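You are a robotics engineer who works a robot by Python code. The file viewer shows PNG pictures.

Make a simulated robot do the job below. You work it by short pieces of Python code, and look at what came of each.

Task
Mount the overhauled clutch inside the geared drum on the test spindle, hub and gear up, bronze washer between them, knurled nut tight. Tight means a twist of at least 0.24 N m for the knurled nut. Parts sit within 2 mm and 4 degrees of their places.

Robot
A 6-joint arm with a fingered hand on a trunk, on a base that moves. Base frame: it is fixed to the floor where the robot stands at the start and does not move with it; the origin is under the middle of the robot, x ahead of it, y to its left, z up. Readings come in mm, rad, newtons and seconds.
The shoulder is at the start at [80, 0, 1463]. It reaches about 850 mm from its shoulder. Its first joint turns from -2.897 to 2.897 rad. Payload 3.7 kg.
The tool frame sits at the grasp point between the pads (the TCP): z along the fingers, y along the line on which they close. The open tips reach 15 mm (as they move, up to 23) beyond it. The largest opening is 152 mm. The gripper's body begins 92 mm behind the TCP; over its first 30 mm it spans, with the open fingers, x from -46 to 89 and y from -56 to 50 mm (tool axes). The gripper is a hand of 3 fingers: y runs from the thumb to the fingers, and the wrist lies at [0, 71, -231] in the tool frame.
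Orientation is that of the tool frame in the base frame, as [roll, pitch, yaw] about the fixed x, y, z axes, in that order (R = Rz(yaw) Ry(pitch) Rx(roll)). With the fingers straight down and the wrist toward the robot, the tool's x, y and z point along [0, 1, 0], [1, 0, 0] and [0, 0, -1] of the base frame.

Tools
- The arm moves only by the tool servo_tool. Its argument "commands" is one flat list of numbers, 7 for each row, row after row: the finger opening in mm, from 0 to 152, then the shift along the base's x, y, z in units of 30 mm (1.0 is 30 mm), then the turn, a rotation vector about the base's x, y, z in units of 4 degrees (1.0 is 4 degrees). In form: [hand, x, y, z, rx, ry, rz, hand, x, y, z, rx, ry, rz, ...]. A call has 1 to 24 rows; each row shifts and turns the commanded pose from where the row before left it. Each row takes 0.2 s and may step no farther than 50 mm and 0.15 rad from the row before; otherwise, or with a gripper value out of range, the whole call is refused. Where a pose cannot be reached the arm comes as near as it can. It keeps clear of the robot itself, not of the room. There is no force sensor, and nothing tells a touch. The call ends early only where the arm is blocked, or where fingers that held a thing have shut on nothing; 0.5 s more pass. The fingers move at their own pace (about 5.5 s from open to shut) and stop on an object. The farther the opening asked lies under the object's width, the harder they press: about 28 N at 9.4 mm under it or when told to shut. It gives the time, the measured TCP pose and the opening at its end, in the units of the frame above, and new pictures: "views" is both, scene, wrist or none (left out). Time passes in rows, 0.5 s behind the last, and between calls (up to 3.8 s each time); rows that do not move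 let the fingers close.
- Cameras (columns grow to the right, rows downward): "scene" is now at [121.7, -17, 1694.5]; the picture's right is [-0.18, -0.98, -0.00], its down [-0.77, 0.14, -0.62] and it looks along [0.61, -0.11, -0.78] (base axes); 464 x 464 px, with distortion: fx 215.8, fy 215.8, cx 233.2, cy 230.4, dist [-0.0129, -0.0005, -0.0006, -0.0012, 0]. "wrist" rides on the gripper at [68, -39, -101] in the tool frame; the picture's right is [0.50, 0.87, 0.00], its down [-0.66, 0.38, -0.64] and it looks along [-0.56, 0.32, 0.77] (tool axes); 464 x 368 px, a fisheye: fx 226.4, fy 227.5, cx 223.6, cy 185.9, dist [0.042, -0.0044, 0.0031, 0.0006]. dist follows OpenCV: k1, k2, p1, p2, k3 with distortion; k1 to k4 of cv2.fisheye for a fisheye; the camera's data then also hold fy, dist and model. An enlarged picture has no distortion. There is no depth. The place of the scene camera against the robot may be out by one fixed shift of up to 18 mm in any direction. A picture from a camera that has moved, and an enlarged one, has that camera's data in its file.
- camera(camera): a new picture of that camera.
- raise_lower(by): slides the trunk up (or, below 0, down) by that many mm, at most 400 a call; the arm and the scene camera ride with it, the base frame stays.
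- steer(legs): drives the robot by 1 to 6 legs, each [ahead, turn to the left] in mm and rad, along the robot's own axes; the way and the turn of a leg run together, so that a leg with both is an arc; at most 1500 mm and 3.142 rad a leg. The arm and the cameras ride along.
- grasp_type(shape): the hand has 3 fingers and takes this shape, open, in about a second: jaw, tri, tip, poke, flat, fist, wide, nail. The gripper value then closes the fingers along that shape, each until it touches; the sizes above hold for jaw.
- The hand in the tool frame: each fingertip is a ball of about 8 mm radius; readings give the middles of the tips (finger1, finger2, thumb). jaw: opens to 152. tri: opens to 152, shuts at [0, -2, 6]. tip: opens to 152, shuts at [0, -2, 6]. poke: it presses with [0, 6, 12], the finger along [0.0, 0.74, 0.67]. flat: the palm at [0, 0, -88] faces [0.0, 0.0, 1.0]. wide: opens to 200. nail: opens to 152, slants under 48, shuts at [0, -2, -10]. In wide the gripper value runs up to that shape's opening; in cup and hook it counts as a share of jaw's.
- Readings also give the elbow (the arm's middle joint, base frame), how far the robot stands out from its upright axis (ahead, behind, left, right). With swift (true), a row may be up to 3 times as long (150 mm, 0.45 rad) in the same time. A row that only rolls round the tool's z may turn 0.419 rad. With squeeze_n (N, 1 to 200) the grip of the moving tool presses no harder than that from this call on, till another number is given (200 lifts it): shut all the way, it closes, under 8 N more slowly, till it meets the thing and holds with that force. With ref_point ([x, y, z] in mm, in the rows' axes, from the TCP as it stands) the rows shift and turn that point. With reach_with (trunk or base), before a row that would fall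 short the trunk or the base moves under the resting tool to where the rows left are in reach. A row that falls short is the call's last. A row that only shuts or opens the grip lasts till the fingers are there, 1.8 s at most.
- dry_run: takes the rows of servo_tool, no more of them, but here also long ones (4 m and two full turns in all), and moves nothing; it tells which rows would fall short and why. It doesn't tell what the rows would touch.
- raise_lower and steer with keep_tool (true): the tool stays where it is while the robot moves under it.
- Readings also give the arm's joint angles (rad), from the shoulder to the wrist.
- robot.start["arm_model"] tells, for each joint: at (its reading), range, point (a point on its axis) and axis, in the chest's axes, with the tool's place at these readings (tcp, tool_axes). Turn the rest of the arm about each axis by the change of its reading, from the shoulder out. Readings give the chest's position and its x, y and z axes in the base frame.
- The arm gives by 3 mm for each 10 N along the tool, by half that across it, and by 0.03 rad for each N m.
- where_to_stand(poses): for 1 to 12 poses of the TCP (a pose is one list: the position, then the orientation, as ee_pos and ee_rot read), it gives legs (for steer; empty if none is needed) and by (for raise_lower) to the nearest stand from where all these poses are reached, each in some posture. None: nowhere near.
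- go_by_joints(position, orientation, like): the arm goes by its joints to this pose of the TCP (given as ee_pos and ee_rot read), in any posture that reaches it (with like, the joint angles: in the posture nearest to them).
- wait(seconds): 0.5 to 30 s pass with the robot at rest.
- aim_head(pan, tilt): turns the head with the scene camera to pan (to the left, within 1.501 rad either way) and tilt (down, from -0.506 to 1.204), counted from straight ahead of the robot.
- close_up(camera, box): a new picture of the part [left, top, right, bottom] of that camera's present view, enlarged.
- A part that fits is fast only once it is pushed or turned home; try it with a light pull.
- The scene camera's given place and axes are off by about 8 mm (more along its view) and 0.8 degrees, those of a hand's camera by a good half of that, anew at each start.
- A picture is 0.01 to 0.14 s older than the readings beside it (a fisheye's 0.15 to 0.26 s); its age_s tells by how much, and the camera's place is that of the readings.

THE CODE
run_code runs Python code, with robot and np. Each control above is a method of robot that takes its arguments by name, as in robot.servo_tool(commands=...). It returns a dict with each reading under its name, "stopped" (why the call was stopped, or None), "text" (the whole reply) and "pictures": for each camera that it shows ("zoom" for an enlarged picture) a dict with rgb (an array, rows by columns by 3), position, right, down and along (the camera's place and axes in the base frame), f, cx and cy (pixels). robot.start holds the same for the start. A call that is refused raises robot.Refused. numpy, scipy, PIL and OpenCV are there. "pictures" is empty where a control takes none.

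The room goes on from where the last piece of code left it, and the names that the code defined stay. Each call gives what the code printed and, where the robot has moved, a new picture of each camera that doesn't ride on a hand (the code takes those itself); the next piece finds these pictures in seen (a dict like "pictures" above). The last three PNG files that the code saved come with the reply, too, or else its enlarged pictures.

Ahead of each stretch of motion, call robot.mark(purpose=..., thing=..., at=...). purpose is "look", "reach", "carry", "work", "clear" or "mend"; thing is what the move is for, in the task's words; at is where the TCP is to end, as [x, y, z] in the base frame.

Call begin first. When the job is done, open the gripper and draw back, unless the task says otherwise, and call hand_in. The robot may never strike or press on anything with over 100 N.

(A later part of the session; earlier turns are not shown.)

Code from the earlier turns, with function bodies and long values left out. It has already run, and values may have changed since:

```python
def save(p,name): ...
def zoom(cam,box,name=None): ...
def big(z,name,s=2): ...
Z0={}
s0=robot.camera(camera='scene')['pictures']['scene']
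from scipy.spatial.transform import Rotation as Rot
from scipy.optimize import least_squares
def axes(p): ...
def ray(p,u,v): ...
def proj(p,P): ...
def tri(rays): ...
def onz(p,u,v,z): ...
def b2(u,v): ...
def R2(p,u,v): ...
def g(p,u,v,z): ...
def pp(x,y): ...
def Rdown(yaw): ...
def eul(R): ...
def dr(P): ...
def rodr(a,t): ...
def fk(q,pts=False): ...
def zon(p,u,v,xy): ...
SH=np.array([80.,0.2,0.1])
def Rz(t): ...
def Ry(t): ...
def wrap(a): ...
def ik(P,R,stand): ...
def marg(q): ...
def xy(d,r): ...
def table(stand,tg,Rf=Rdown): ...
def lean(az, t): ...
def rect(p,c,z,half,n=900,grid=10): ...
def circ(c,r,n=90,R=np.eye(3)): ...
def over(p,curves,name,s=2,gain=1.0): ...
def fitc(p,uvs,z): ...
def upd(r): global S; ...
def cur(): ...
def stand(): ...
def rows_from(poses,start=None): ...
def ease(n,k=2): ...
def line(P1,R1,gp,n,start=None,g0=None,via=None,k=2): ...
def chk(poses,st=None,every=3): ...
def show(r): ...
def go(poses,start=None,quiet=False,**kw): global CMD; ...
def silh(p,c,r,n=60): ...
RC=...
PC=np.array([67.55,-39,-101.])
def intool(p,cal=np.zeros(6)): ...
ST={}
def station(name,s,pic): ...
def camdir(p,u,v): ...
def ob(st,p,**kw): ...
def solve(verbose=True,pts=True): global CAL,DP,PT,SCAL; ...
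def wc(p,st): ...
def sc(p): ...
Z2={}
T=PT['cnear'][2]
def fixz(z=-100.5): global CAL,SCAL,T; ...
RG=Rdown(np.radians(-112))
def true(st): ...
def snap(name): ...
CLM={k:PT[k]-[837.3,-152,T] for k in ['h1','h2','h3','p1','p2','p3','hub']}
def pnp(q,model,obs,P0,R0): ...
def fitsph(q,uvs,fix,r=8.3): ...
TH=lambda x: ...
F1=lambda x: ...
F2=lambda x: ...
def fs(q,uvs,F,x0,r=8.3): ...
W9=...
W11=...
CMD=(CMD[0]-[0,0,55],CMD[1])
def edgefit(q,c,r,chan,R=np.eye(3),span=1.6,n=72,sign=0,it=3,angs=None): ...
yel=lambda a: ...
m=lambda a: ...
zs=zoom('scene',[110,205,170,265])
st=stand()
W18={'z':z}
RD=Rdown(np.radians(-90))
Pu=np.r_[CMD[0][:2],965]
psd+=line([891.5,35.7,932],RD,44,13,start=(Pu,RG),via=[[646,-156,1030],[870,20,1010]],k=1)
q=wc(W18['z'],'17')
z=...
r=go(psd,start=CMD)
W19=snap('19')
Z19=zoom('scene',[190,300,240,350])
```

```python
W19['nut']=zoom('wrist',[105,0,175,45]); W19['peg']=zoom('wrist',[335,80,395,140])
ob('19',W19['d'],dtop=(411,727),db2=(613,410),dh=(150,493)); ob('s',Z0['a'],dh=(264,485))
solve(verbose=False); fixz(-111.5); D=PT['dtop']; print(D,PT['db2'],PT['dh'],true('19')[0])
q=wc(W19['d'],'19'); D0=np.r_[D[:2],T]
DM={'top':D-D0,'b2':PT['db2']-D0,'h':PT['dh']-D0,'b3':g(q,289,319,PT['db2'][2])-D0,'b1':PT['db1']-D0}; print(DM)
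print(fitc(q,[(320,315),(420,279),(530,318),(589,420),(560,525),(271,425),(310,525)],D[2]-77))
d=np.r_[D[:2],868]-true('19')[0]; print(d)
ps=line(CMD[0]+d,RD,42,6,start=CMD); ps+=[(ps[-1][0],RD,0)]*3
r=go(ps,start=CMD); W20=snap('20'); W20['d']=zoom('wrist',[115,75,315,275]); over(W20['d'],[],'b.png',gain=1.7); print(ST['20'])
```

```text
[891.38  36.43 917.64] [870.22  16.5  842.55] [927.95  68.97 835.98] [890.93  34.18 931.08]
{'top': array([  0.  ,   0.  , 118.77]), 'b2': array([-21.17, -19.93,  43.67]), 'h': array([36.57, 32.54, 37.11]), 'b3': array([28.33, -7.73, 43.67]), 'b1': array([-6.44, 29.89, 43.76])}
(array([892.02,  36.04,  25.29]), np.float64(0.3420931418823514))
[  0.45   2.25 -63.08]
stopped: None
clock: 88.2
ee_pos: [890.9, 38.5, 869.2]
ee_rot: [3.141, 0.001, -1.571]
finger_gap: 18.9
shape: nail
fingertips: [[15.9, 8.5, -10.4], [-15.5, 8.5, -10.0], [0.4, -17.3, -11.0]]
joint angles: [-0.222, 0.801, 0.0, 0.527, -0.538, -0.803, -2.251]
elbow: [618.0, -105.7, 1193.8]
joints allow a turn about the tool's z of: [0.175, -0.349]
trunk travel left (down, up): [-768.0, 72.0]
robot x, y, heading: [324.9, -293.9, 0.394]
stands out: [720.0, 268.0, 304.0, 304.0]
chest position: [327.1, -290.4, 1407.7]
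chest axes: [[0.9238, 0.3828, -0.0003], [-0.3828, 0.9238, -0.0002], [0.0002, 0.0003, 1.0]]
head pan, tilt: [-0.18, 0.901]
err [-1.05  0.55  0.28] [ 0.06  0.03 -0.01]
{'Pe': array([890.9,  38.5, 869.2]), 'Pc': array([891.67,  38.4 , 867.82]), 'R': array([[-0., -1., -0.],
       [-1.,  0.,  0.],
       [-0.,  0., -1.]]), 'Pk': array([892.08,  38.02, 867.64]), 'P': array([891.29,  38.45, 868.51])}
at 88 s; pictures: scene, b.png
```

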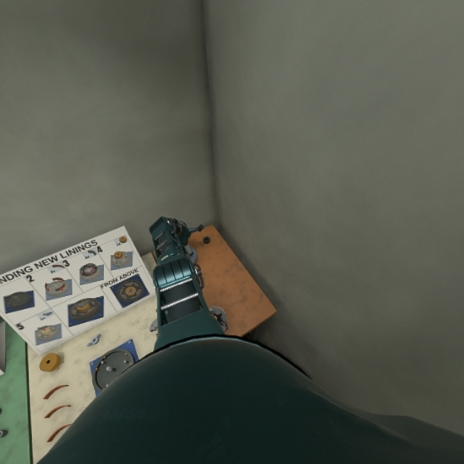

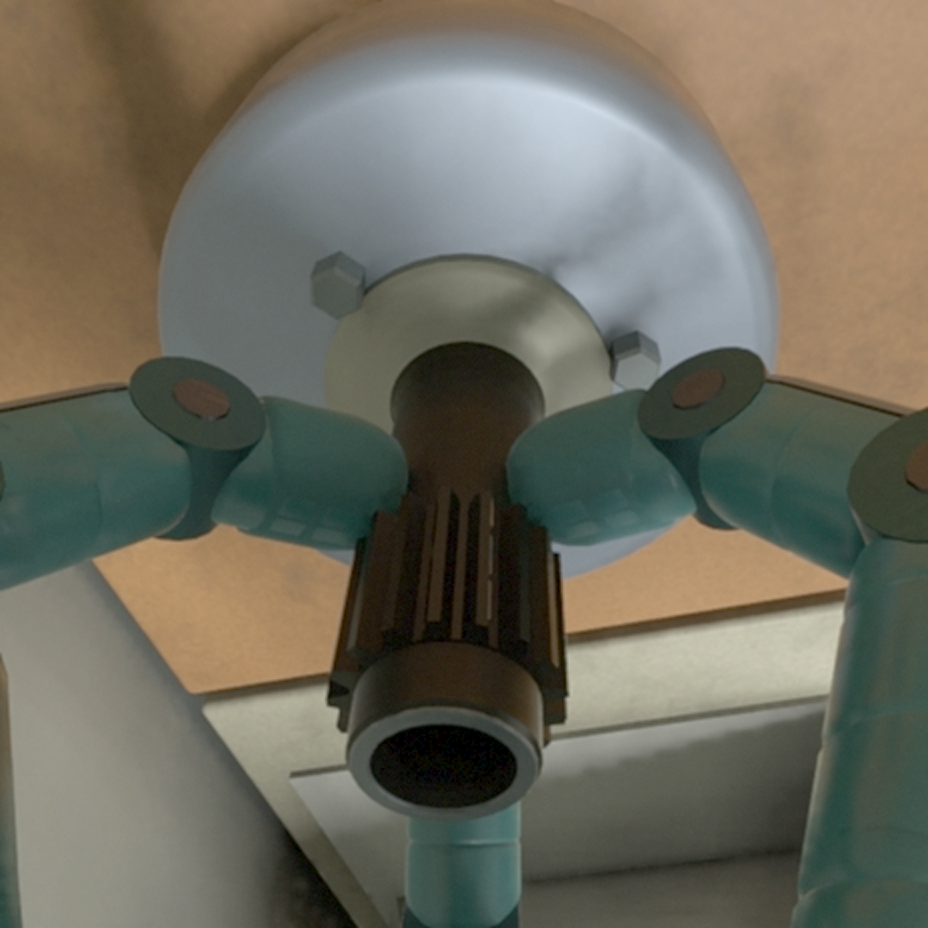

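```python
robot.mark(purpose='carry',thing='geared drum',at=[647,-156,897])
r=robot.raise_lower(by=65); upd(r); show(r); CMD=(CMD[0]+[0,0,65],CMD[1])
W21=snap('21'); W21['d']=zoom('wrist',[115,75,315,275]); over(W21['d'],[],'b.png',gain=1.7)
```

```text
stopped: None
clock: 89.6
ee_pos: [891.9, 37.4, 933.6]
ee_rot: [3.141, 0.001, -1.571]
finger_gap: 18.1
shape: nail
fingertips: [[15.9, 8.5, -10.4], [-15.5, 8.5, -10.0], [0.4, -17.3, -11.0]]
joint angles: [-0.222, 0.794, 0.0, 0.546, -0.532, -0.813, -2.26]
elbow: [619.6, -107.7, 1257.6]
trunk travel left (down, up): [-833.0, 7.0]
robot x, y, heading: [325.0, -293.9, 0.394]
stands out: [721.0, 268.0, 304.0, 304.0]
chest position: [327.7, -289.4, 1473.4]
chest axes: [[0.9238, 0.3828, -0.0013], [-0.3828, 0.9238, -0.0002], [0.0011, 0.0007, 1.0]]
head pan, tilt: [-0.18, 0.901]
at 90 s; pictures: scene, b.png
```

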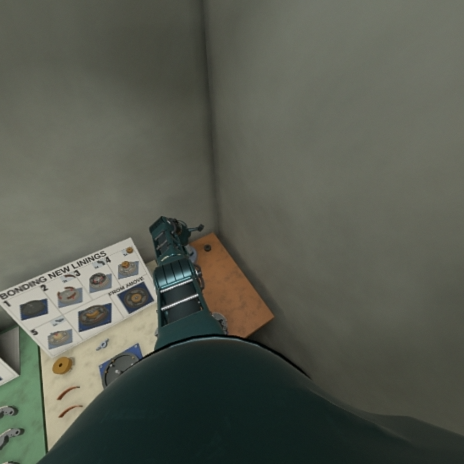

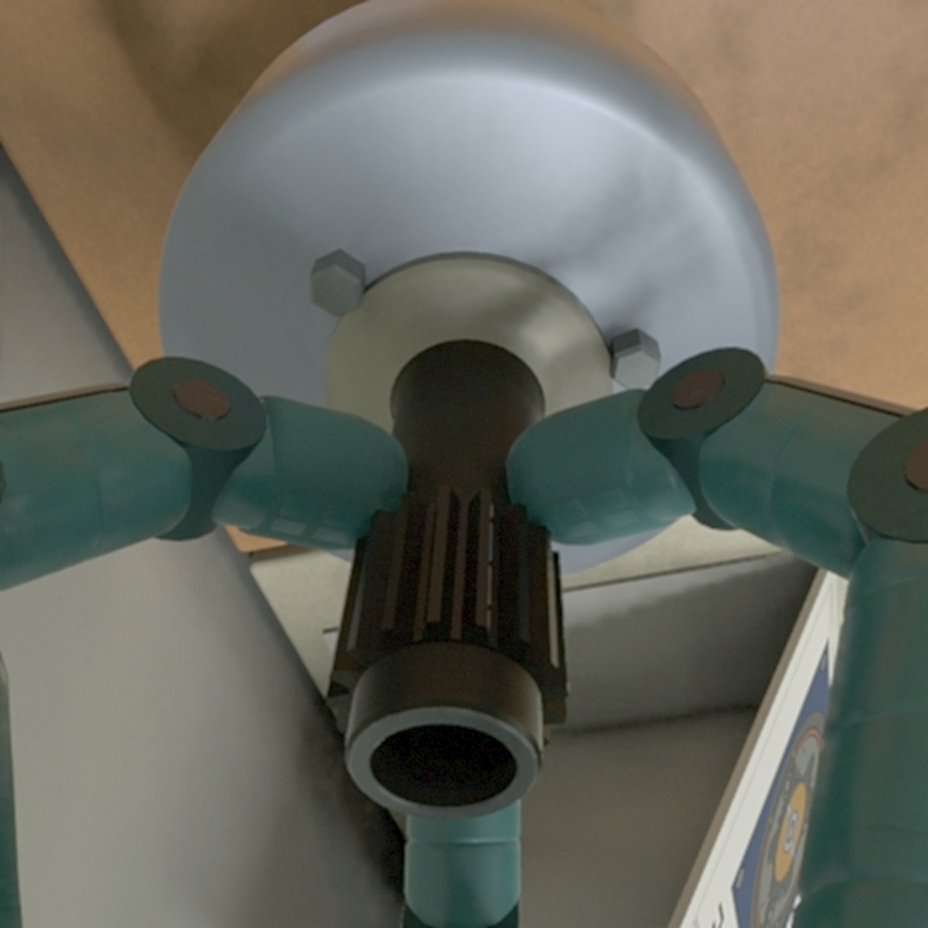

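```python
RE=Rdown(np.radians(-106))
ps=line([647,-156,1048],RE,0,16,start=CMD,via=[[860,15,1030],[740,-85,1066]],k=3); chk(ps,every=1)
t=robot.dry_run(commands=rows_from(ps,CMD))['text']; print(t)
if 'would fall short' not in t:
    r=go(ps,start=CMD); W22=snap('22'); big(W22['full'],'a.png'); W22['d']=zoom('wrist',[115,75,315,275]); over(W22['d'],[],'b.png',gain=1.7); print(ST['22'])
```

```text
0 [889.47  36.14 940.8 ] [-0.22  0.75  0.66 -0.51 -0.88 -2.3 ] 0.63 594
1 [883.61  31.74 953.97] [-0.22  0.69  0.83 -0.48 -0.98 -2.35] 0.65 581
2 [872.83  23.41 971.98] [-0.22  0.62  1.03 -0.45 -1.11 -2.4 ] 0.61 561
3 [857.87  11.61 990.19] [-0.23  0.56  1.22 -0.44 -1.23 -2.43] 0.57 536
4 [ 841.1    -1.79 1005.49] [-0.22  0.49  1.39 -0.44 -1.33 -2.46] 0.54 511
5 [ 823.07  -16.28 1018.15] [-0.22  0.44  1.54 -0.44 -1.42 -2.48] 0.52 486
6 [ 804.17  -31.5  1028.48] [-0.22  0.38  1.67 -0.45 -1.5  -2.5 ] 0.5 460
7 [ 784.66  -47.21 1036.75] [-0.22  0.32  1.79 -0.46 -1.57 -2.52] 0.44 435
8 [ 764.72  -63.25 1043.15] [-0.22  0.27  1.91 -0.47 -1.63 -2.53] 0.38 411
9 [ 744.47  -79.48 1047.83] [-0.22  0.21  2.02 -0.48 -1.68 -2.54] 0.33 387
10 [ 723.98  -95.82 1050.87] [-0.22  0.15  2.12 -0.49 -1.72 -2.54] 0.29 364
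11 [ 703.34 -112.17 1052.33] [-0.22  0.09  2.21 -0.5  -1.75 -2.54] 0.26 342
12 [ 682.6  -128.47 1052.19] [-0.21  0.02  2.29 -0.52 -1.77 -2.54] 0.23 321
13 [ 664.79 -142.32 1050.75] [-0.21 -0.04  2.35 -0.52 -1.78 -2.53] 0.21 305
14 [ 652.93 -151.47 1049.07] [-0.21 -0.09  2.39 -0.53 -1.78 -2.52] 0.17 295
15 [ 647. -156. 1048.] [-0.21 -0.11  2.41 -0.53 -1.78 -2.51] 0.15 290
every row is in reach
fingertips at the last pose, as now bent (base frame): [[633.0, -169.0, 1058.0], [642.0, -139.0, 1058.0], [663.0, -161.0, 1059.0]]
stopped: None
clock: 93.9
ee_pos: [645.7, -156.6, 1048.4]
ee_rot: [3.14, 0.004, -1.846]
finger_gap: 17.2
shape: nail
fingertips: [[15.9, 8.5, -10.4], [-14.9, 9.0, -8.8], [0.4, -17.4, -10.2]]
joint angles: [-0.204, -0.11, 0.0, 2.41, -0.524, -1.775, -2.515]
elbow: [396.1, -261.2, 1129.9]
joints allow a turn about the tool's z of: [0.349, -0.524]
trunk travel left (down, up): [-833.0, 7.0]
robot x, y, heading: [325.0, -293.9, 0.394]
stands out: [412.0, 268.0, 304.0, 304.0]
chest position: [326.6, -291.1, 1474.2]
chest axes: [[0.9238, 0.3828, -0.0006], [-0.3828, 0.9238, 0.0], [0.0006, 0.0002, 1.0]]
head pan, tilt: [-0.18, 0.901]
err [-1.3 -0.6  0.4] [0.25 0.03 0.23]
{'Pe': array([ 645.7, -156.6, 1048.4]), 'Pc': array([ 648.02, -156.36, 1048.5 ]), 'R': array([[-0.27, -0.96, -0.  ],
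       [-0.96,  0.27,  0.01],
       [-0.  ,  0.  , -1.  ]]), 'Pk': array([ 646.61, -157.39, 1048.56]), 'P': array([ 646.86, -156.48, 1048.45])}
at 94 s; pictures: scene, a.png, b.png
```

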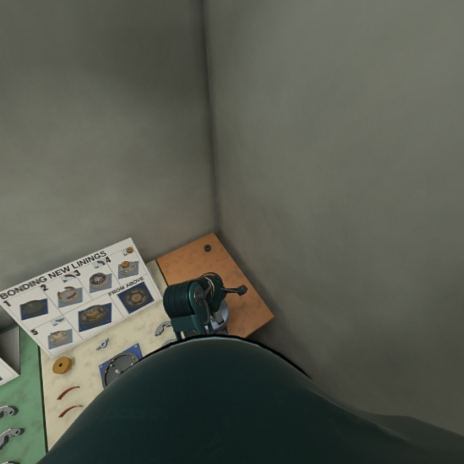

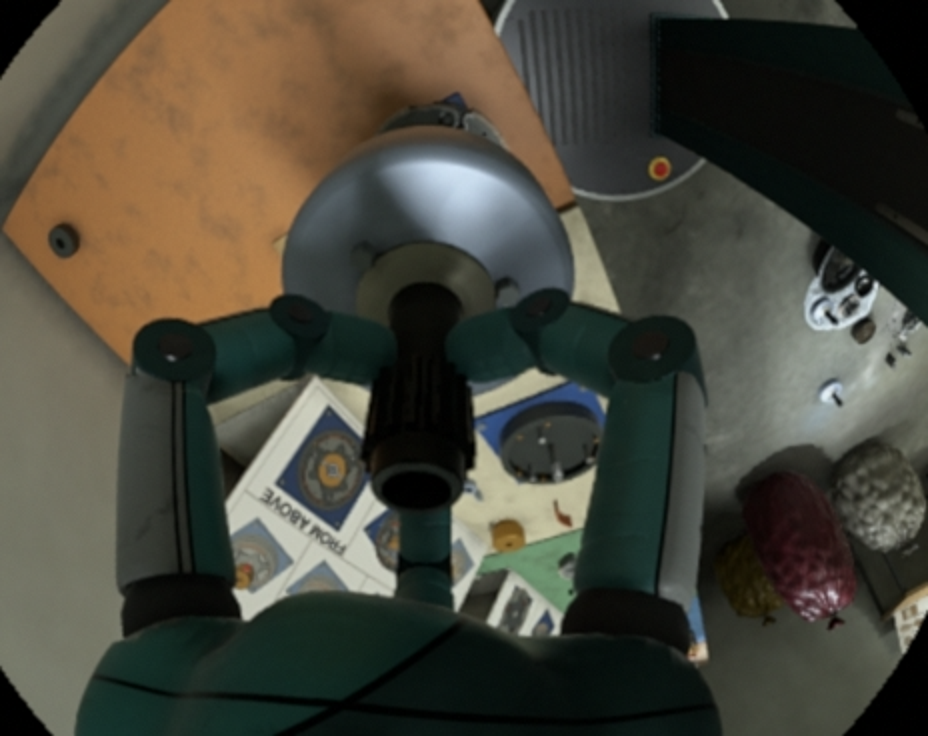

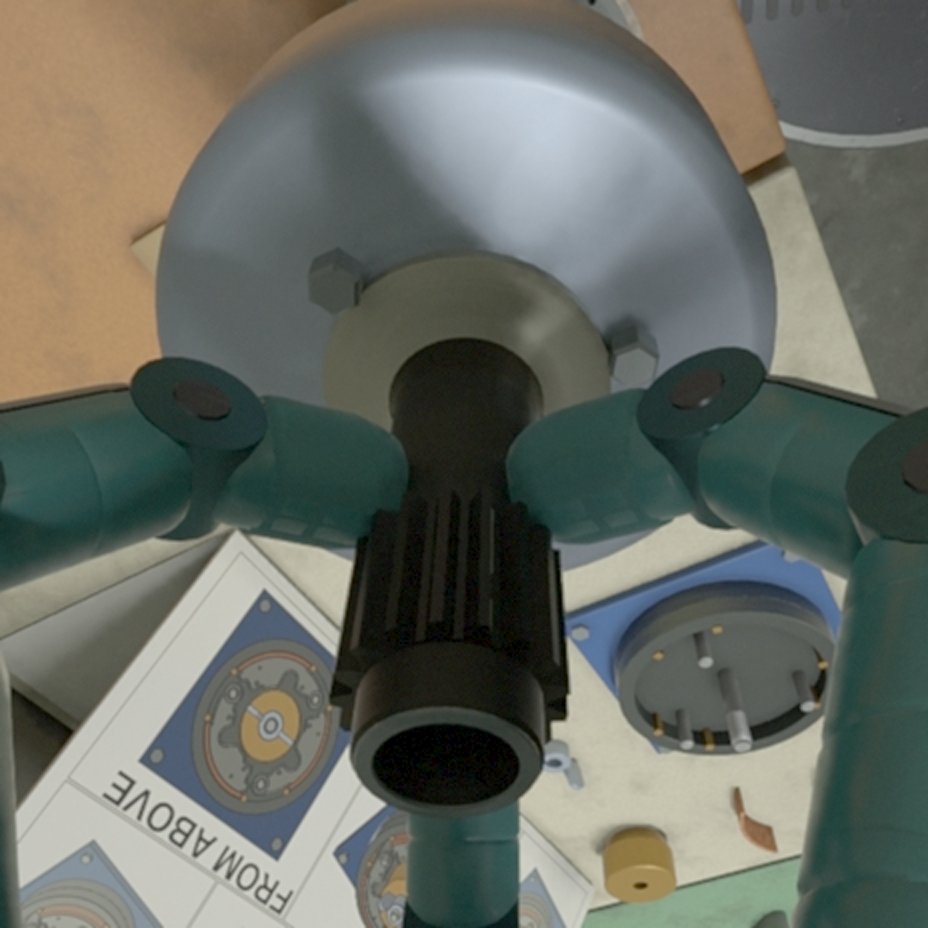

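```python
def drumfit(q,pts,circs,R0):
    def f(x):
        R=Rot.from_rotvec(x[3:]).as_matrix()@R0; r=[]
        for k,uv in pts.items(): r+=list(proj(q,x[:3]+R@DM[k])[0]-b2(*uv))
        for (h,rad),uvs in circs.items():
            c=proj(q,circ(x[:3]+R[:,2]*h,rad,3000,R)); m=c.mean(0)
            for uv in uvs:
                u=np.array(b2(*uv)); i=np.argmin(np.linalg.norm(c[:-1]-u,axis=1)); tn=c[i+1]-c[i]; tn/=np.linalg.norm(tn); e=u-c[i]; r.append(tn[0]*e[1]-tn[1]*e[0])
        return r
    s=least_squares(f,[0,0,69,0,0,0],x_scale=[1,1,1,.01,.01,.01]); return s.x[:3],Rot.from_rotvec(s.x[3:]).as_matrix()@R0,np.abs(s.fun).max()
print('ring',fitc(wc(W19['d'],'19'),[(339,724),(411,667),(483,724),(411,784)],D[2]))
a=drumfit(intool(W20['d'],CAL),dict(b3=(336,291),b2=(636,368)),{(41.8,25.3):[(367,291),(465,255),(560,285),(612,365),(326,375)],(118.77,8.0):[(371,765),(444,725),(517,765),(444,807)]},RD.T); print(a[0],np.degrees(a[1][:2,2]),a[2])
Pd,Rd,e=drumfit(intool(W22['d'],CAL),dict(b3=(334,287),b2=(633,363)),{(41.8,25.3):[(365,288),(463,251),(558,281),(610,361),(323,372)],(118.77,8.0):[(373,763),(446,723),(519,763),(446,804)]},RD.T); print(Pd,np.degrees(Rd[:2,2]),e)
W22['nut']=zoom('wrist',[0,90,60,150]); big(W22['nut'],'a.png'); W22['pl']=zoom('wrist',[185,25,265,105]); big(W22['pl'],'b.png')
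Pq,Rq=ST['22']['P'],ST['22']['R']; print('entry',Pq+Rq@(Pd+Rd[:,2]*36),'axis',np.degrees((Rq@Rd)[:2,2]),PT['top'])
```

```text
ring (array([891.33,  36.48,   8.29]), np.float64(0.026618118755582287))
[ 0.94  0.42 67.42] [-0.34 -0.05] 1.1321741967916206
[ 1.43 -0.68 67.88] [-0.61  0.61] 1.1444355951893381
entry [ 646.84 -157.4  1016.56] axis [-0.38  0.45] [ 647.07 -155.28  965.89]
at 94 s; pictures: a.png, b.png
```

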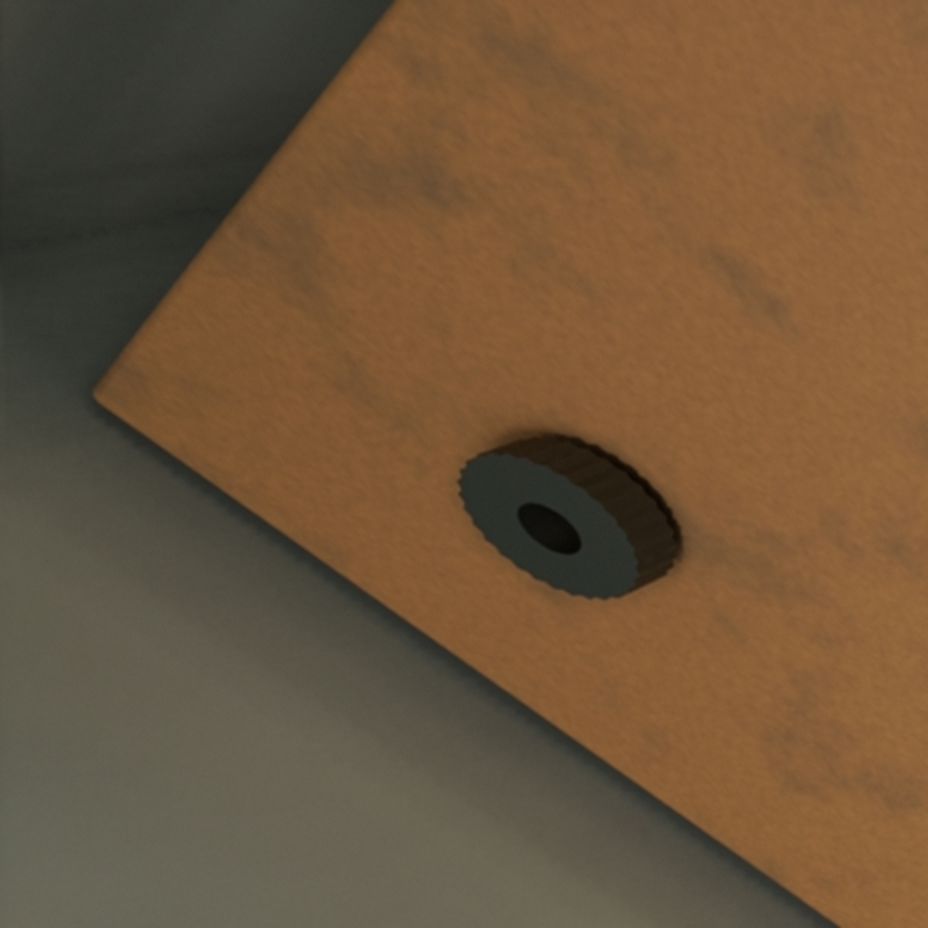

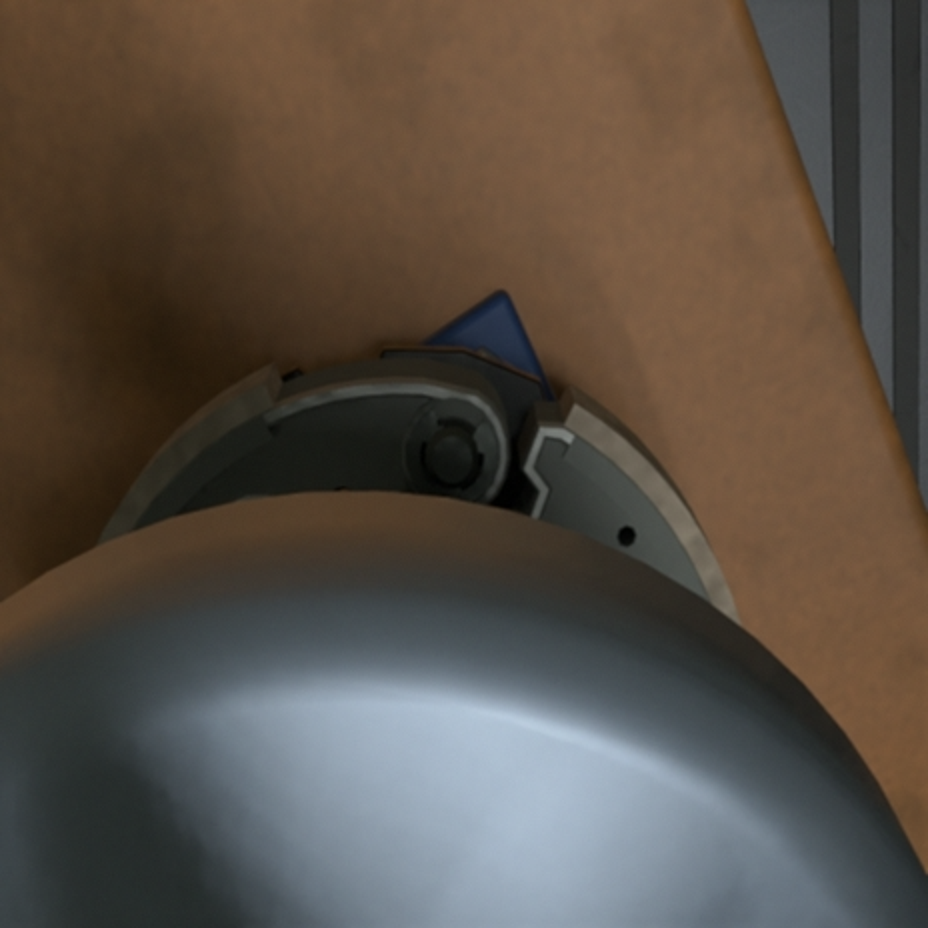

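```python
for k in ['20','21','16']: ST.pop(k,None)
ob('22',W22['nut'],nut=(549,528),cfar=(93,395,2)); ob('22',W22['pl'],ch2=(627,536),cp2=(451,460)); ob('22',W22['d'],cnear=(785,150,3))
ob('11',W11['cl'],ch2=(590,315),cp2=(455,255),ch1=(148,513),ch3=(419,802)); ob('17',W18['z'],ch2=(676,181),cp2=(463,134),ch1=(138,373),ch3=(559,636))
ob('9',W9['cl'],ch1=(174,588),ch2=(704,351),ch3=(334,849),cp2=(631,238,2))
solve(pts=False); fixz(-111.5)
Pq,Rq=true('22'); print('entry',Pq+Rq@(Pd+Rd[:,2]*36),'axis',np.degrees((Rq@Rd)[:2,2]),PT['top'],T,PT['ch1'],PT['ch2'],PT['ch3'],PT['nut'])
```

```text
cost 85.0551476047572 cal [  8.16  -0.86 -12.47] [-0.06 -0.26  0.21] sd [0.22 2.17 2.45] [0.07 0.08 0.06] cam in tool [  79.14  -36.27 -110.  ]
scene [-0.21 10.97  7.55] [0.57 1.23 0.63]
{0: (array([ 10.3 , -71.61, -52.11]), array([ 10.3 , -70.88, -52.11]))}
0 true-ee [-0.48  1.94  0.5 ] true-cam [-0.88  1.3  -0.47] true-fk [-1.23  1.7   0.4 ] [ 0.01  0.02 -0.01]
1 true-ee [ 2.43 -0.3  -0.56] true-cam [-0.92 -0.8   0.14] true-fk [ 1.41 -0.35  0.84] [-0.26  0.06  0.03]
2 true-ee [0.48 1.   0.06] true-cam [ 0.59 -0.62 -0.89] true-fk [0.29 0.47 0.66] [ 0.03 -0.07  0.02]
3 true-ee [-0.37  0.8  -0.43] true-cam [-1.27  0.71 -1.14] true-fk [-0.49 -0.24  0.28] [0.18 0.05 0.07]
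4 true-ee [-0.58 -0.51 -0.2 ] true-cam [-0.42 -0.83  0.41] true-fk [ 0.03 -1.36  0.73] [-0.    0.01 -0.03]
6 true-ee [1.84 0.14 0.29] true-cam [ 0.44  0.63 -0.61] true-fk [ 0.72 -1.73 -0.79] [ 0.02 -0.07  0.06]
7 true-ee [0.5  1.6  0.94] true-cam [-0.18 -0.05 -0.97] true-fk [ 0.71 -0.89 -0.93] [ 0.03 -0.01 -0.03]
8 true-ee [-0.15 -0.38  0.34] true-cam [ 1.15  1.29 -1.05] true-fk [0.25 0.86 0.34] [-0.01 -0.14  0.07]
9 true-ee [-0.52 -0.1   1.99] true-cam [-0.22 -1.46  2.29] true-fk [0.45 0.36 1.52] [-0.07  0.1  -0.06]
11 true-ee [ 1.15 -0.63 -0.09] true-cam [ 0.82 -0.63 -0.47] true-fk [ 2.01 -0.29 -0.76] [-0.02  0.11  0.02]
17 true-ee [0.38 0.84 1.45] true-cam [ 0.15  0.24 -0.53] true-fk [-0.95  0.26  0.69] [ 0.1   0.05 -0.11]
19 true-ee [-0.6  -1.88  0.02] true-cam [-2.09 -1.2   0.74] true-fk [-1.76 -1.12  0.67] [-0.03  0.01  0.  ]
22 true-ee [ 1.97  0.61 -0.36] true-cam [-0.35  0.37 -0.45] true-fk [ 1.06  1.39 -0.52] [-0.01  0.02 -0.04]
[('0', 'far', 1.6), ('0', 'top', 1.6), ('0', 'hub', 2.6), ('1', 'p3', 2.5), ('1', 'cnear', 1.6), ('1', 'peg', 2.5), ('4', 'near', 2.3), ('8', 'peg', 3.3), ('8', 'shoe2', 1.5), ('9', 'peg', 1.9), ('17', 'shoe2', 2.0), ('11', 'cp2', 1.9)]
entry [ 647.64 -156.91 1016.15] axis [-0.36  0.46] [ 647.01 -155.23  965.54] 798.928146708882 [ 690.05 -156.75  853.03] [ 623.83 -191.91  852.65] [ 626.54 -117.14  853.07] [1007.52  -30.01  817.19]
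at 94 s; pictures: none, as the robot has not moved
```

```python
P0=CMD[0]+[-0.6,1.6,0]
ps=[(np.r_[P0[:2],z],RE,0) for z in [1042,1030,1017,1006,998,991,985]]
r=go(ps,start=CMD); W23=snap('23'); W23['d']=zoom('wrist',[115,75,315,275]); over(W23['d'],[],'b.png',gain=1.7); print(ST.pop('23'))
```

```text
stopped: None
clock: 95.8
ee_pos: [646.1, -155.5, 984.3]
ee_rot: [3.138, 0.004, -1.846]
finger_gap: 17.2
shape: nail
fingertips: [[15.9, 8.5, -10.4], [-14.9, 9.0, -8.8], [0.4, -17.4, -10.2]]
joint angles: [-0.213, -0.202, 0.0, 2.229, -0.515, -1.539, -2.374]
elbow: [370.1, -279.0, 1133.6]
joints allow a turn about the tool's z of: [0.698, -0.524]
trunk travel left (down, up): [-833.0, 7.0]
robot x, y, heading: [325.0, -293.9, 0.394]
stands out: [411.0, 268.0, 304.0, 304.0]
chest position: [326.5, -291.2, 1474.2]
chest axes: [[0.9238, 0.3828, -0.0005], [-0.3828, 0.9238, 0.0], [0.0005, 0.0002, 1.0]]
head pan, tilt: [-0.18, 0.901]
err [-0.3 -1.1 -0.7] [0.28 0.14 0.23]
{'Pe': array([ 646.1, -155.5,  984.3]), 'Pc': array([ 646.46, -154.93,  984.75]), 'R': array([[-0.27, -0.96, -0.  ],
       [-0.96,  0.27,  0.01],
       [-0.  ,  0.  , -1.  ]]), 'Pk': array([ 646.02, -155.27,  985.94]), 'P': array([ 646.28, -155.22,  984.53])}
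at 96 s; pictures: scene, b.png
```

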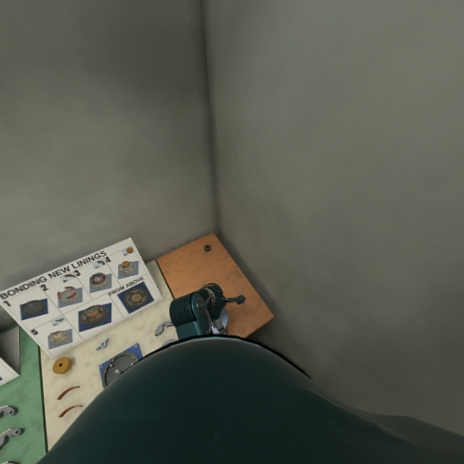

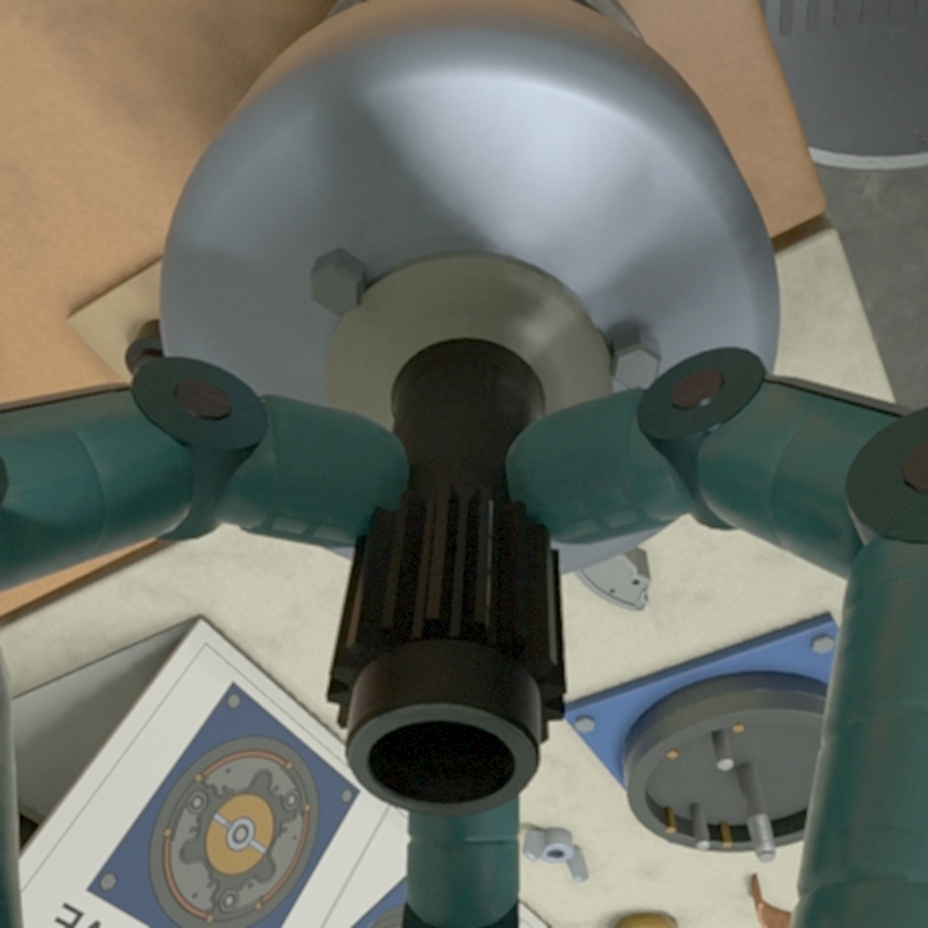

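```python
P0=CMD[0].copy()
ps=[(np.r_[P0[:2],z],RE,0) for z in [979,970,958,945,934,926,920,915,910]]
r=go(ps,start=CMD); W24=snap('24'); W24['d']=zoom('wrist',[105,65,325,285]); over(W24['d'],[],'b.png',gain=1.7); print(ST.pop('24'))
```

```text
stopped: None
clock: 98.1
ee_pos: [646.1, -155.0, 909.6]
ee_rot: [3.14, 0.006, -1.846]
finger_gap: 17.2
shape: nail
fingertips: [[15.9, 8.5, -10.4], [-14.9, 9.0, -8.8], [0.4, -17.4, -10.2]]
joint angles: [-0.213, -0.243, 0.0, 1.97, -0.539, -1.281, -2.222]
elbow: [361.5, -285.1, 1134.6]
joints allow a turn about the tool's z of: [1.047, -0.524]
trunk travel left (down, up): [-833.0, 7.0]
robot x, y, heading: [325.0, -293.9, 0.394]
stands out: [412.0, 268.0, 304.0, 304.0]
chest position: [327.8, -291.4, 1474.0]
chest axes: [[0.9238, 0.3828, -0.0008], [-0.3828, 0.9238, 0.0006], [0.001, -0.0003, 1.0]]
head pan, tilt: [-0.18, 0.901]
err [-0.3 -0.6 -0.4] [ 0.36 -0.01  0.23]
{'Pe': array([ 646.1, -155. ,  909.6]), 'Pc': array([ 647.41, -155.02,  908.89]), 'R': array([[-0.27, -0.96,  0.  ],
       [-0.96,  0.27,  0.01],
       [-0.01,  0.  , -1.  ]]), 'Pk': array([ 646.25, -155.54,  909.48]), 'P': array([ 646.76, -155.01,  909.25])}
at 98 s; pictures: scene, b.png
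```

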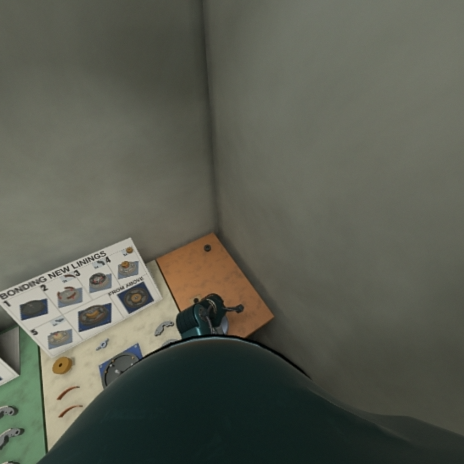

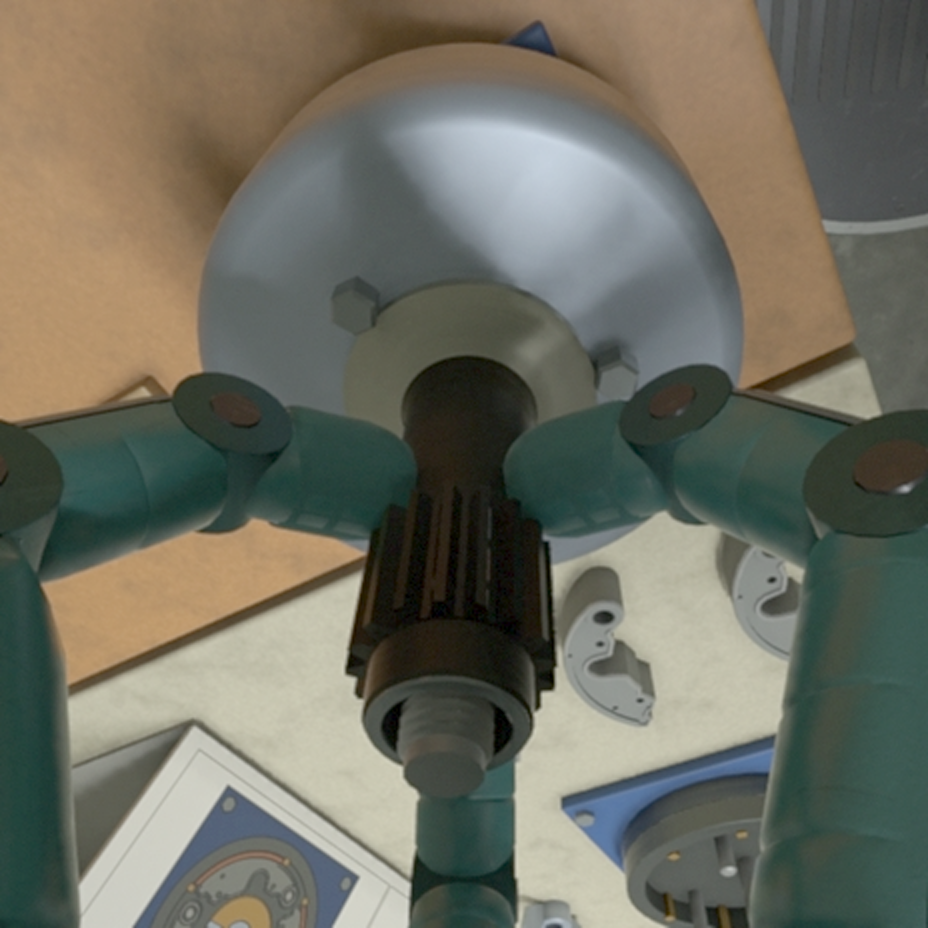

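```python
P0=CMD[0].copy()
ps=[(np.r_[P0[:2],z],RE,0) for z in [905,900,896,893]]
r=go(ps,start=CMD); W25=snap('25'); W25['d']=zoom('wrist',[105,65,325,285]); over(W25['d'],[],'b.png',gain=1.7); print(ST['25'])
```

```text
stopped: None
clock: 99.4
ee_pos: [647.1, -154.5, 898.8]
ee_rot: [-3.14, 0.008, -1.847]
finger_gap: 18.2
shape: nail
fingertips: [[15.9, 8.5, -10.4], [-14.6, 8.7, -10.8], [0.4, -17.4, -10.2]]
joint angles: [-0.213, -0.241, 0.0, 1.927, -0.548, -1.243, -2.197]
elbow: [361.5, -286.2, 1132.7]
joints allow a turn about the tool's z of: [1.222, -0.524]
trunk travel left (down, up): [-833.0, 7.0]
robot x, y, heading: [324.9, -293.9, 0.394]
stands out: [412.0, 268.0, 304.0, 304.0]
chest position: [325.3, -291.2, 1472.8]
chest axes: [[0.9238, 0.3828, 0.0009], [-0.3828, 0.9238, 0.0006], [-0.0006, -0.0009, 1.0]]
head pan, tilt: [-0.18, 0.901]
err [ 0.7 -0.1  5.8] [ 0.42 -0.21  0.17]
{'Pe': array([ 647.1, -154.5,  898.8]), 'Pc': array([ 647.5 , -155.35,  899.76]), 'R': array([[-0.27, -0.96,  0.  ],
       [-0.96,  0.27,  0.01],
       [-0.01, -0.  , -1.  ]]), 'Pk': array([ 646.12, -154.4 ,  898.19]), 'P': array([ 647.3 , -154.93,  899.28])}
at 99 s; pictures: scene, b.png
```

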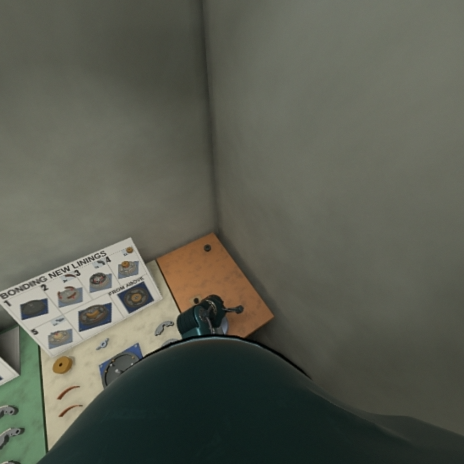

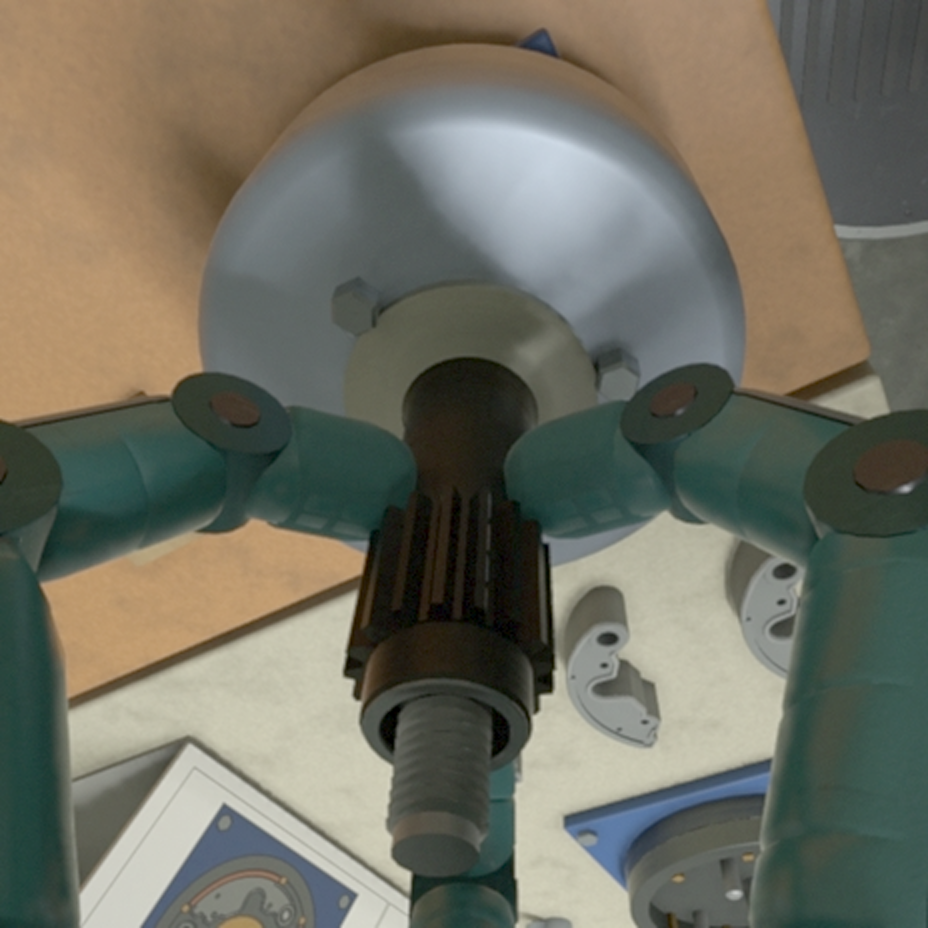

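```python
Z25=zoom('scene',[218,292,254,328]); 
Pq,Rq=ST['25']['P'],ST['25']['R']
def ringt(P,R,c,r): return circ(P+R@np.array(c,float),r,400,R)
over(sc(Z25),[ringt(Pq,Rq,[0,0,-101],rr) for rr in (70,80,90,100)]+[silh(sc(Z25),Pq+Rq@PC,1),silh(sc(Z25),Pq+Rq@(PC+RC@CAL[:3]),2)],'a.png',gain=1.6)
P2,R2_=true('2'); q=sc(Z2['hand']); over(q,[circ(P2+R2_@np.array([0,0,-101.]),rr,2000,R2_) for rr in (70,80,90,100)]+[silh(q,P2+R2_@PC,1),silh(q,P2+R2_@(PC+RC@CAL[:3]),2)],'b.png',gain=1.6)
N=PT['nut']; q=wc(W19['nut'],'19'); over(q,[circ(N,17.5,400),circ(N,6,200),circ(N-[0,0,14],17.5,400)],'c.png',gain=1.6)
```

```text
at 99 s; pictures: a.png, b.png, c.png
```

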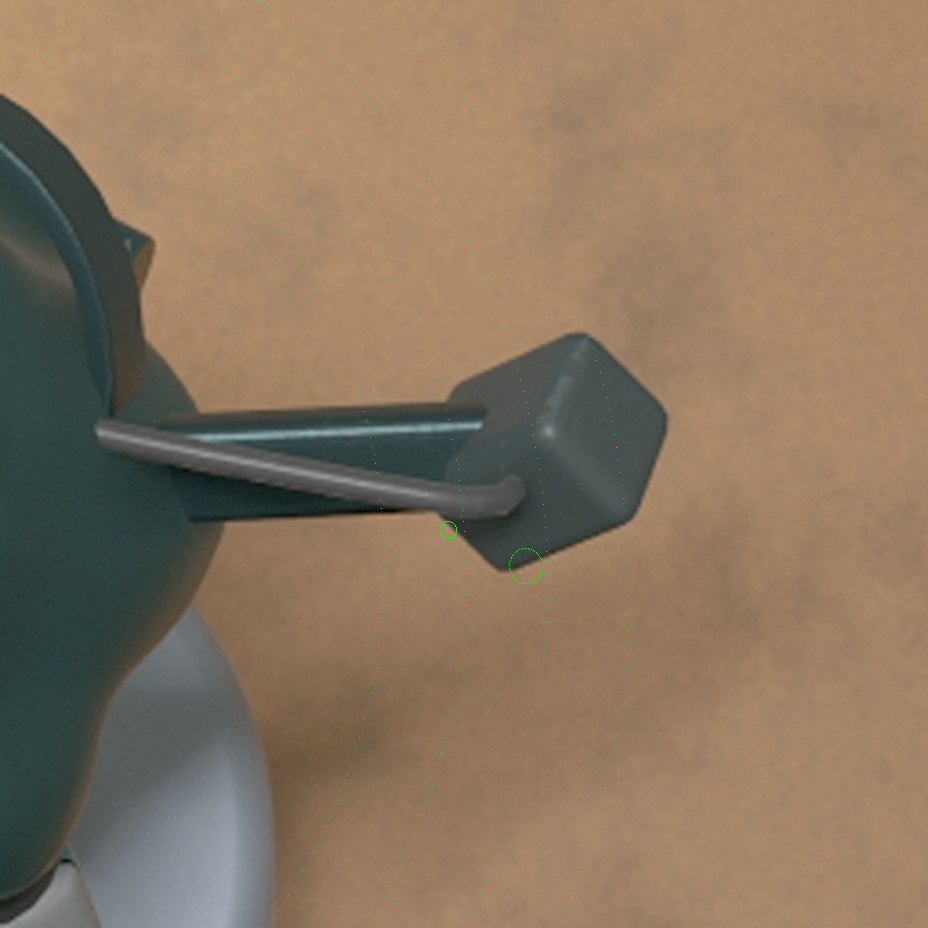

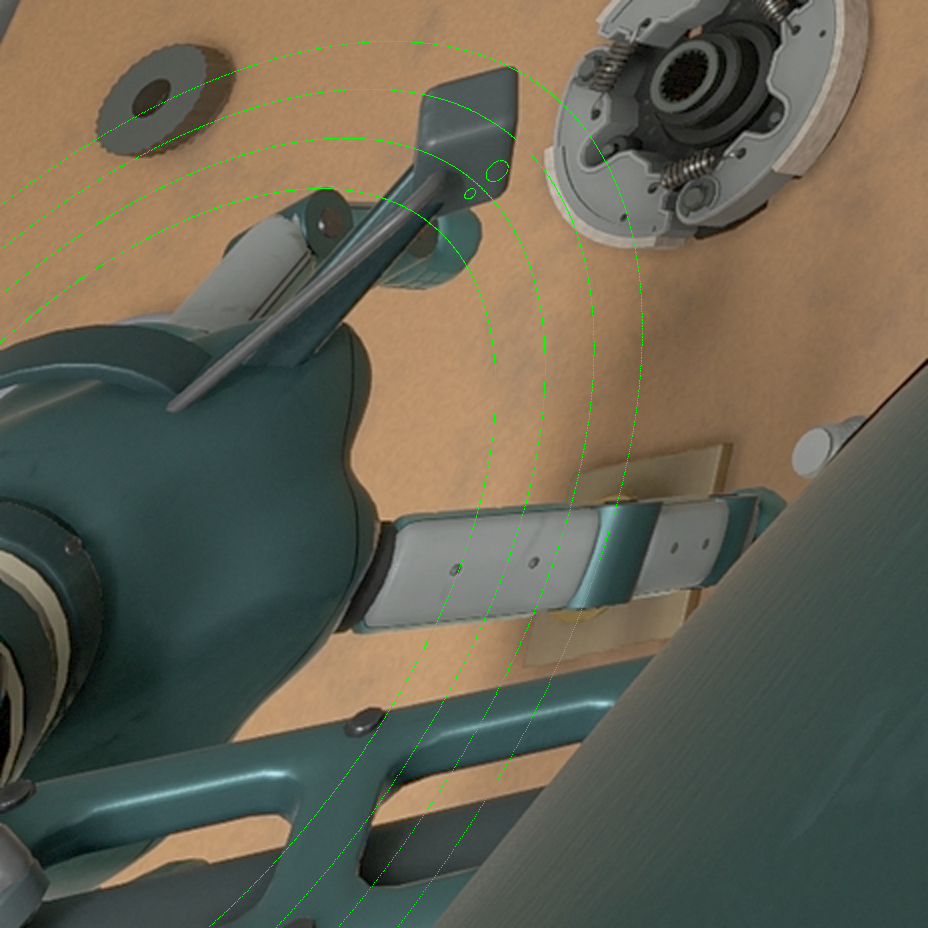

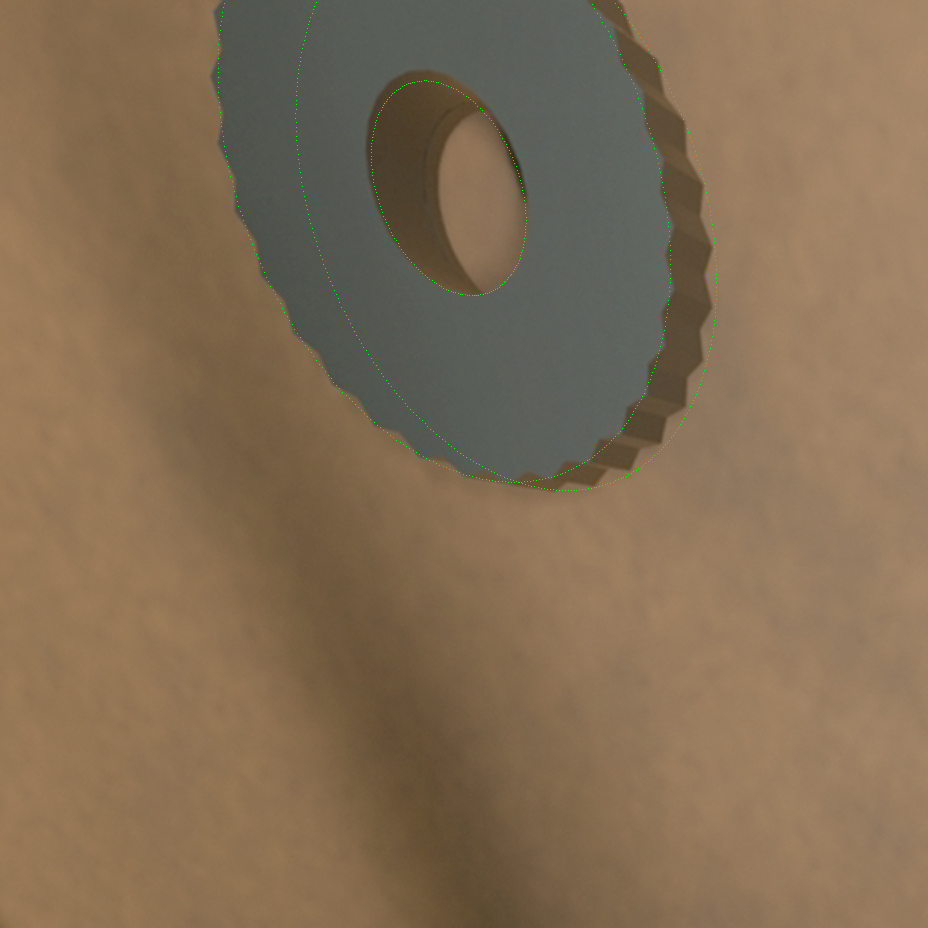

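```python
RN=lean(np.radians(-15),np.radians(4.5))@Rdown(np.radians(-105)); print(RN)
st=stand()
def armpts(q,st):
    _,_,J=fk(q,True); J[0]=SH; return J@Rz(st[2]).T+[st[0],st[1],st[3]]
def segd(P,a,b): t=np.clip((P-a)@(b-a)/((b-a)@(b-a)),0,1); return np.linalg.norm(a+t*(b-a)-P)
for H in [1200,1190,1180,1160]:
    for z in [799,835]:
        Pn=np.array([1008.3,-30.2,z]); qs,D_=ik(Pn,RN,st[:3]+[H])
        if qs:
            J=armpts(qs[0],st[:3]+[H]); print(H,z,round(D_),qs[0],'elbow',J[2],'to spindle',round(min(segd(PT['top'],J[0],J[2]),segd(PT['top'],J[2],J[4]))))
        else: print(H,z,'far')
print('cam corners',[dr(Pn+RN@np.array([104*np.cos(a),104*np.sin(a),-112])) for a in np.radians([-25,-35])])
for back in [100,130,160,180,200]:
    s2=[st[0]-back*np.cos(st[2]),st[1]-back*np.sin(st[2]),st[2],1473]
    table(s2,{'z965':[647,-155.5,965],'z948':[647,-155.5,948]})
```

```text
[[-0.26 -0.96  0.08]
 [-0.97  0.26 -0.02]
 [ 0.   -0.08 -1.  ]]
1200 799 far
1200 835 598 [-0.06  1.08  0.58 -0.54 -1.09 -2.32] elbow [ 685.3  -122.12 1070.84] to spindle 117
1190 799 605 [-0.06  1.12  0.4  -0.59 -0.97 -2.23] elbow [ 689.13 -120.27 1071.85] to spindle 119
1190 835 596 [-0.06  1.08  0.62 -0.53 -1.12 -2.34] elbow [ 685.07 -122.23 1060.23] to spindle 107
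1180 799 602 [-0.06  1.1   0.49 -0.57 -1.02 -2.27] elbow [ 686.79 -121.4  1055.01] to spindle 103
1180 835 594 [-0.06  1.08  0.66 -0.52 -1.15 -2.36] elbow [ 685.2  -122.17 1050.57] to spindle 98
1160 799 597 [-0.06  1.08  0.6  -0.54 -1.1  -2.33] elbow [ 685.16 -122.19 1030.46] to spindle 80
1160 835 590 [-0.06  1.09  0.71 -0.51 -1.21 -2.39] elbow [ 686.21 -121.68 1033.38] to spindle 83
cam corners [array([651.1, 793. , 950.1]), array([667.03, 801.56, 951.33])]
           -180  -150  -120  -90   -60   -30   0     30    60    90    120   150    [np.float64(232.91733379777958), np.float64(-329.4811048086274), np.float64(0.392837215912225), 1473]
z965       ....11111111111111111....11111111111111111..............................
z948       ...1111111111111111111...111111111111111111.............................
           -180  -150  -120  -90   -60   -30   0     30    60    90    120   150    [np.float64(205.2025339371134), np.float64(-340.9654362512156), np.float64(0.392837215912225), 1473]
z965       ...111111111111111111....111111111111111111.............................
z948       ..11111111111111111111...1111111111111111111............................
           -180  -150  -120  -90   -60   -30   0     30    60    90    120   150    [np.float64(177.48773407644728), np.float64(-352.44976769380384), np.float64(0.392837215912225), 1473]
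z965       ..1111111111111111111....1111111111111111111............................
z948       1111111111111111111111...111111111111111111111..........................
           -180  -150  -120  -90   -60   -30   0     30    60    90    120   150    [np.float64(159.01120083600318), np.float64(-360.1059886555293), np.float64(0.392837215912225), 1473]
z965       111111111111111111111....111111111111111111111..........................
z948       1111111111111111111111...11111111111111111111111.......................1
           -180  -150  -120  -90   -60   -30   0     30    60    90    120   150    [np.float64(140.5346675955591), np.float64(-367.76220961725477), np.float64(0.392837215912225), 1473]
z965       111111111111111111111....11111111111111111111111.........1111.........11
z948       1111111111111111111111...1111111111111111111111111111____________1111111
at 99 s; pictures: none, as the robot has not moved
```

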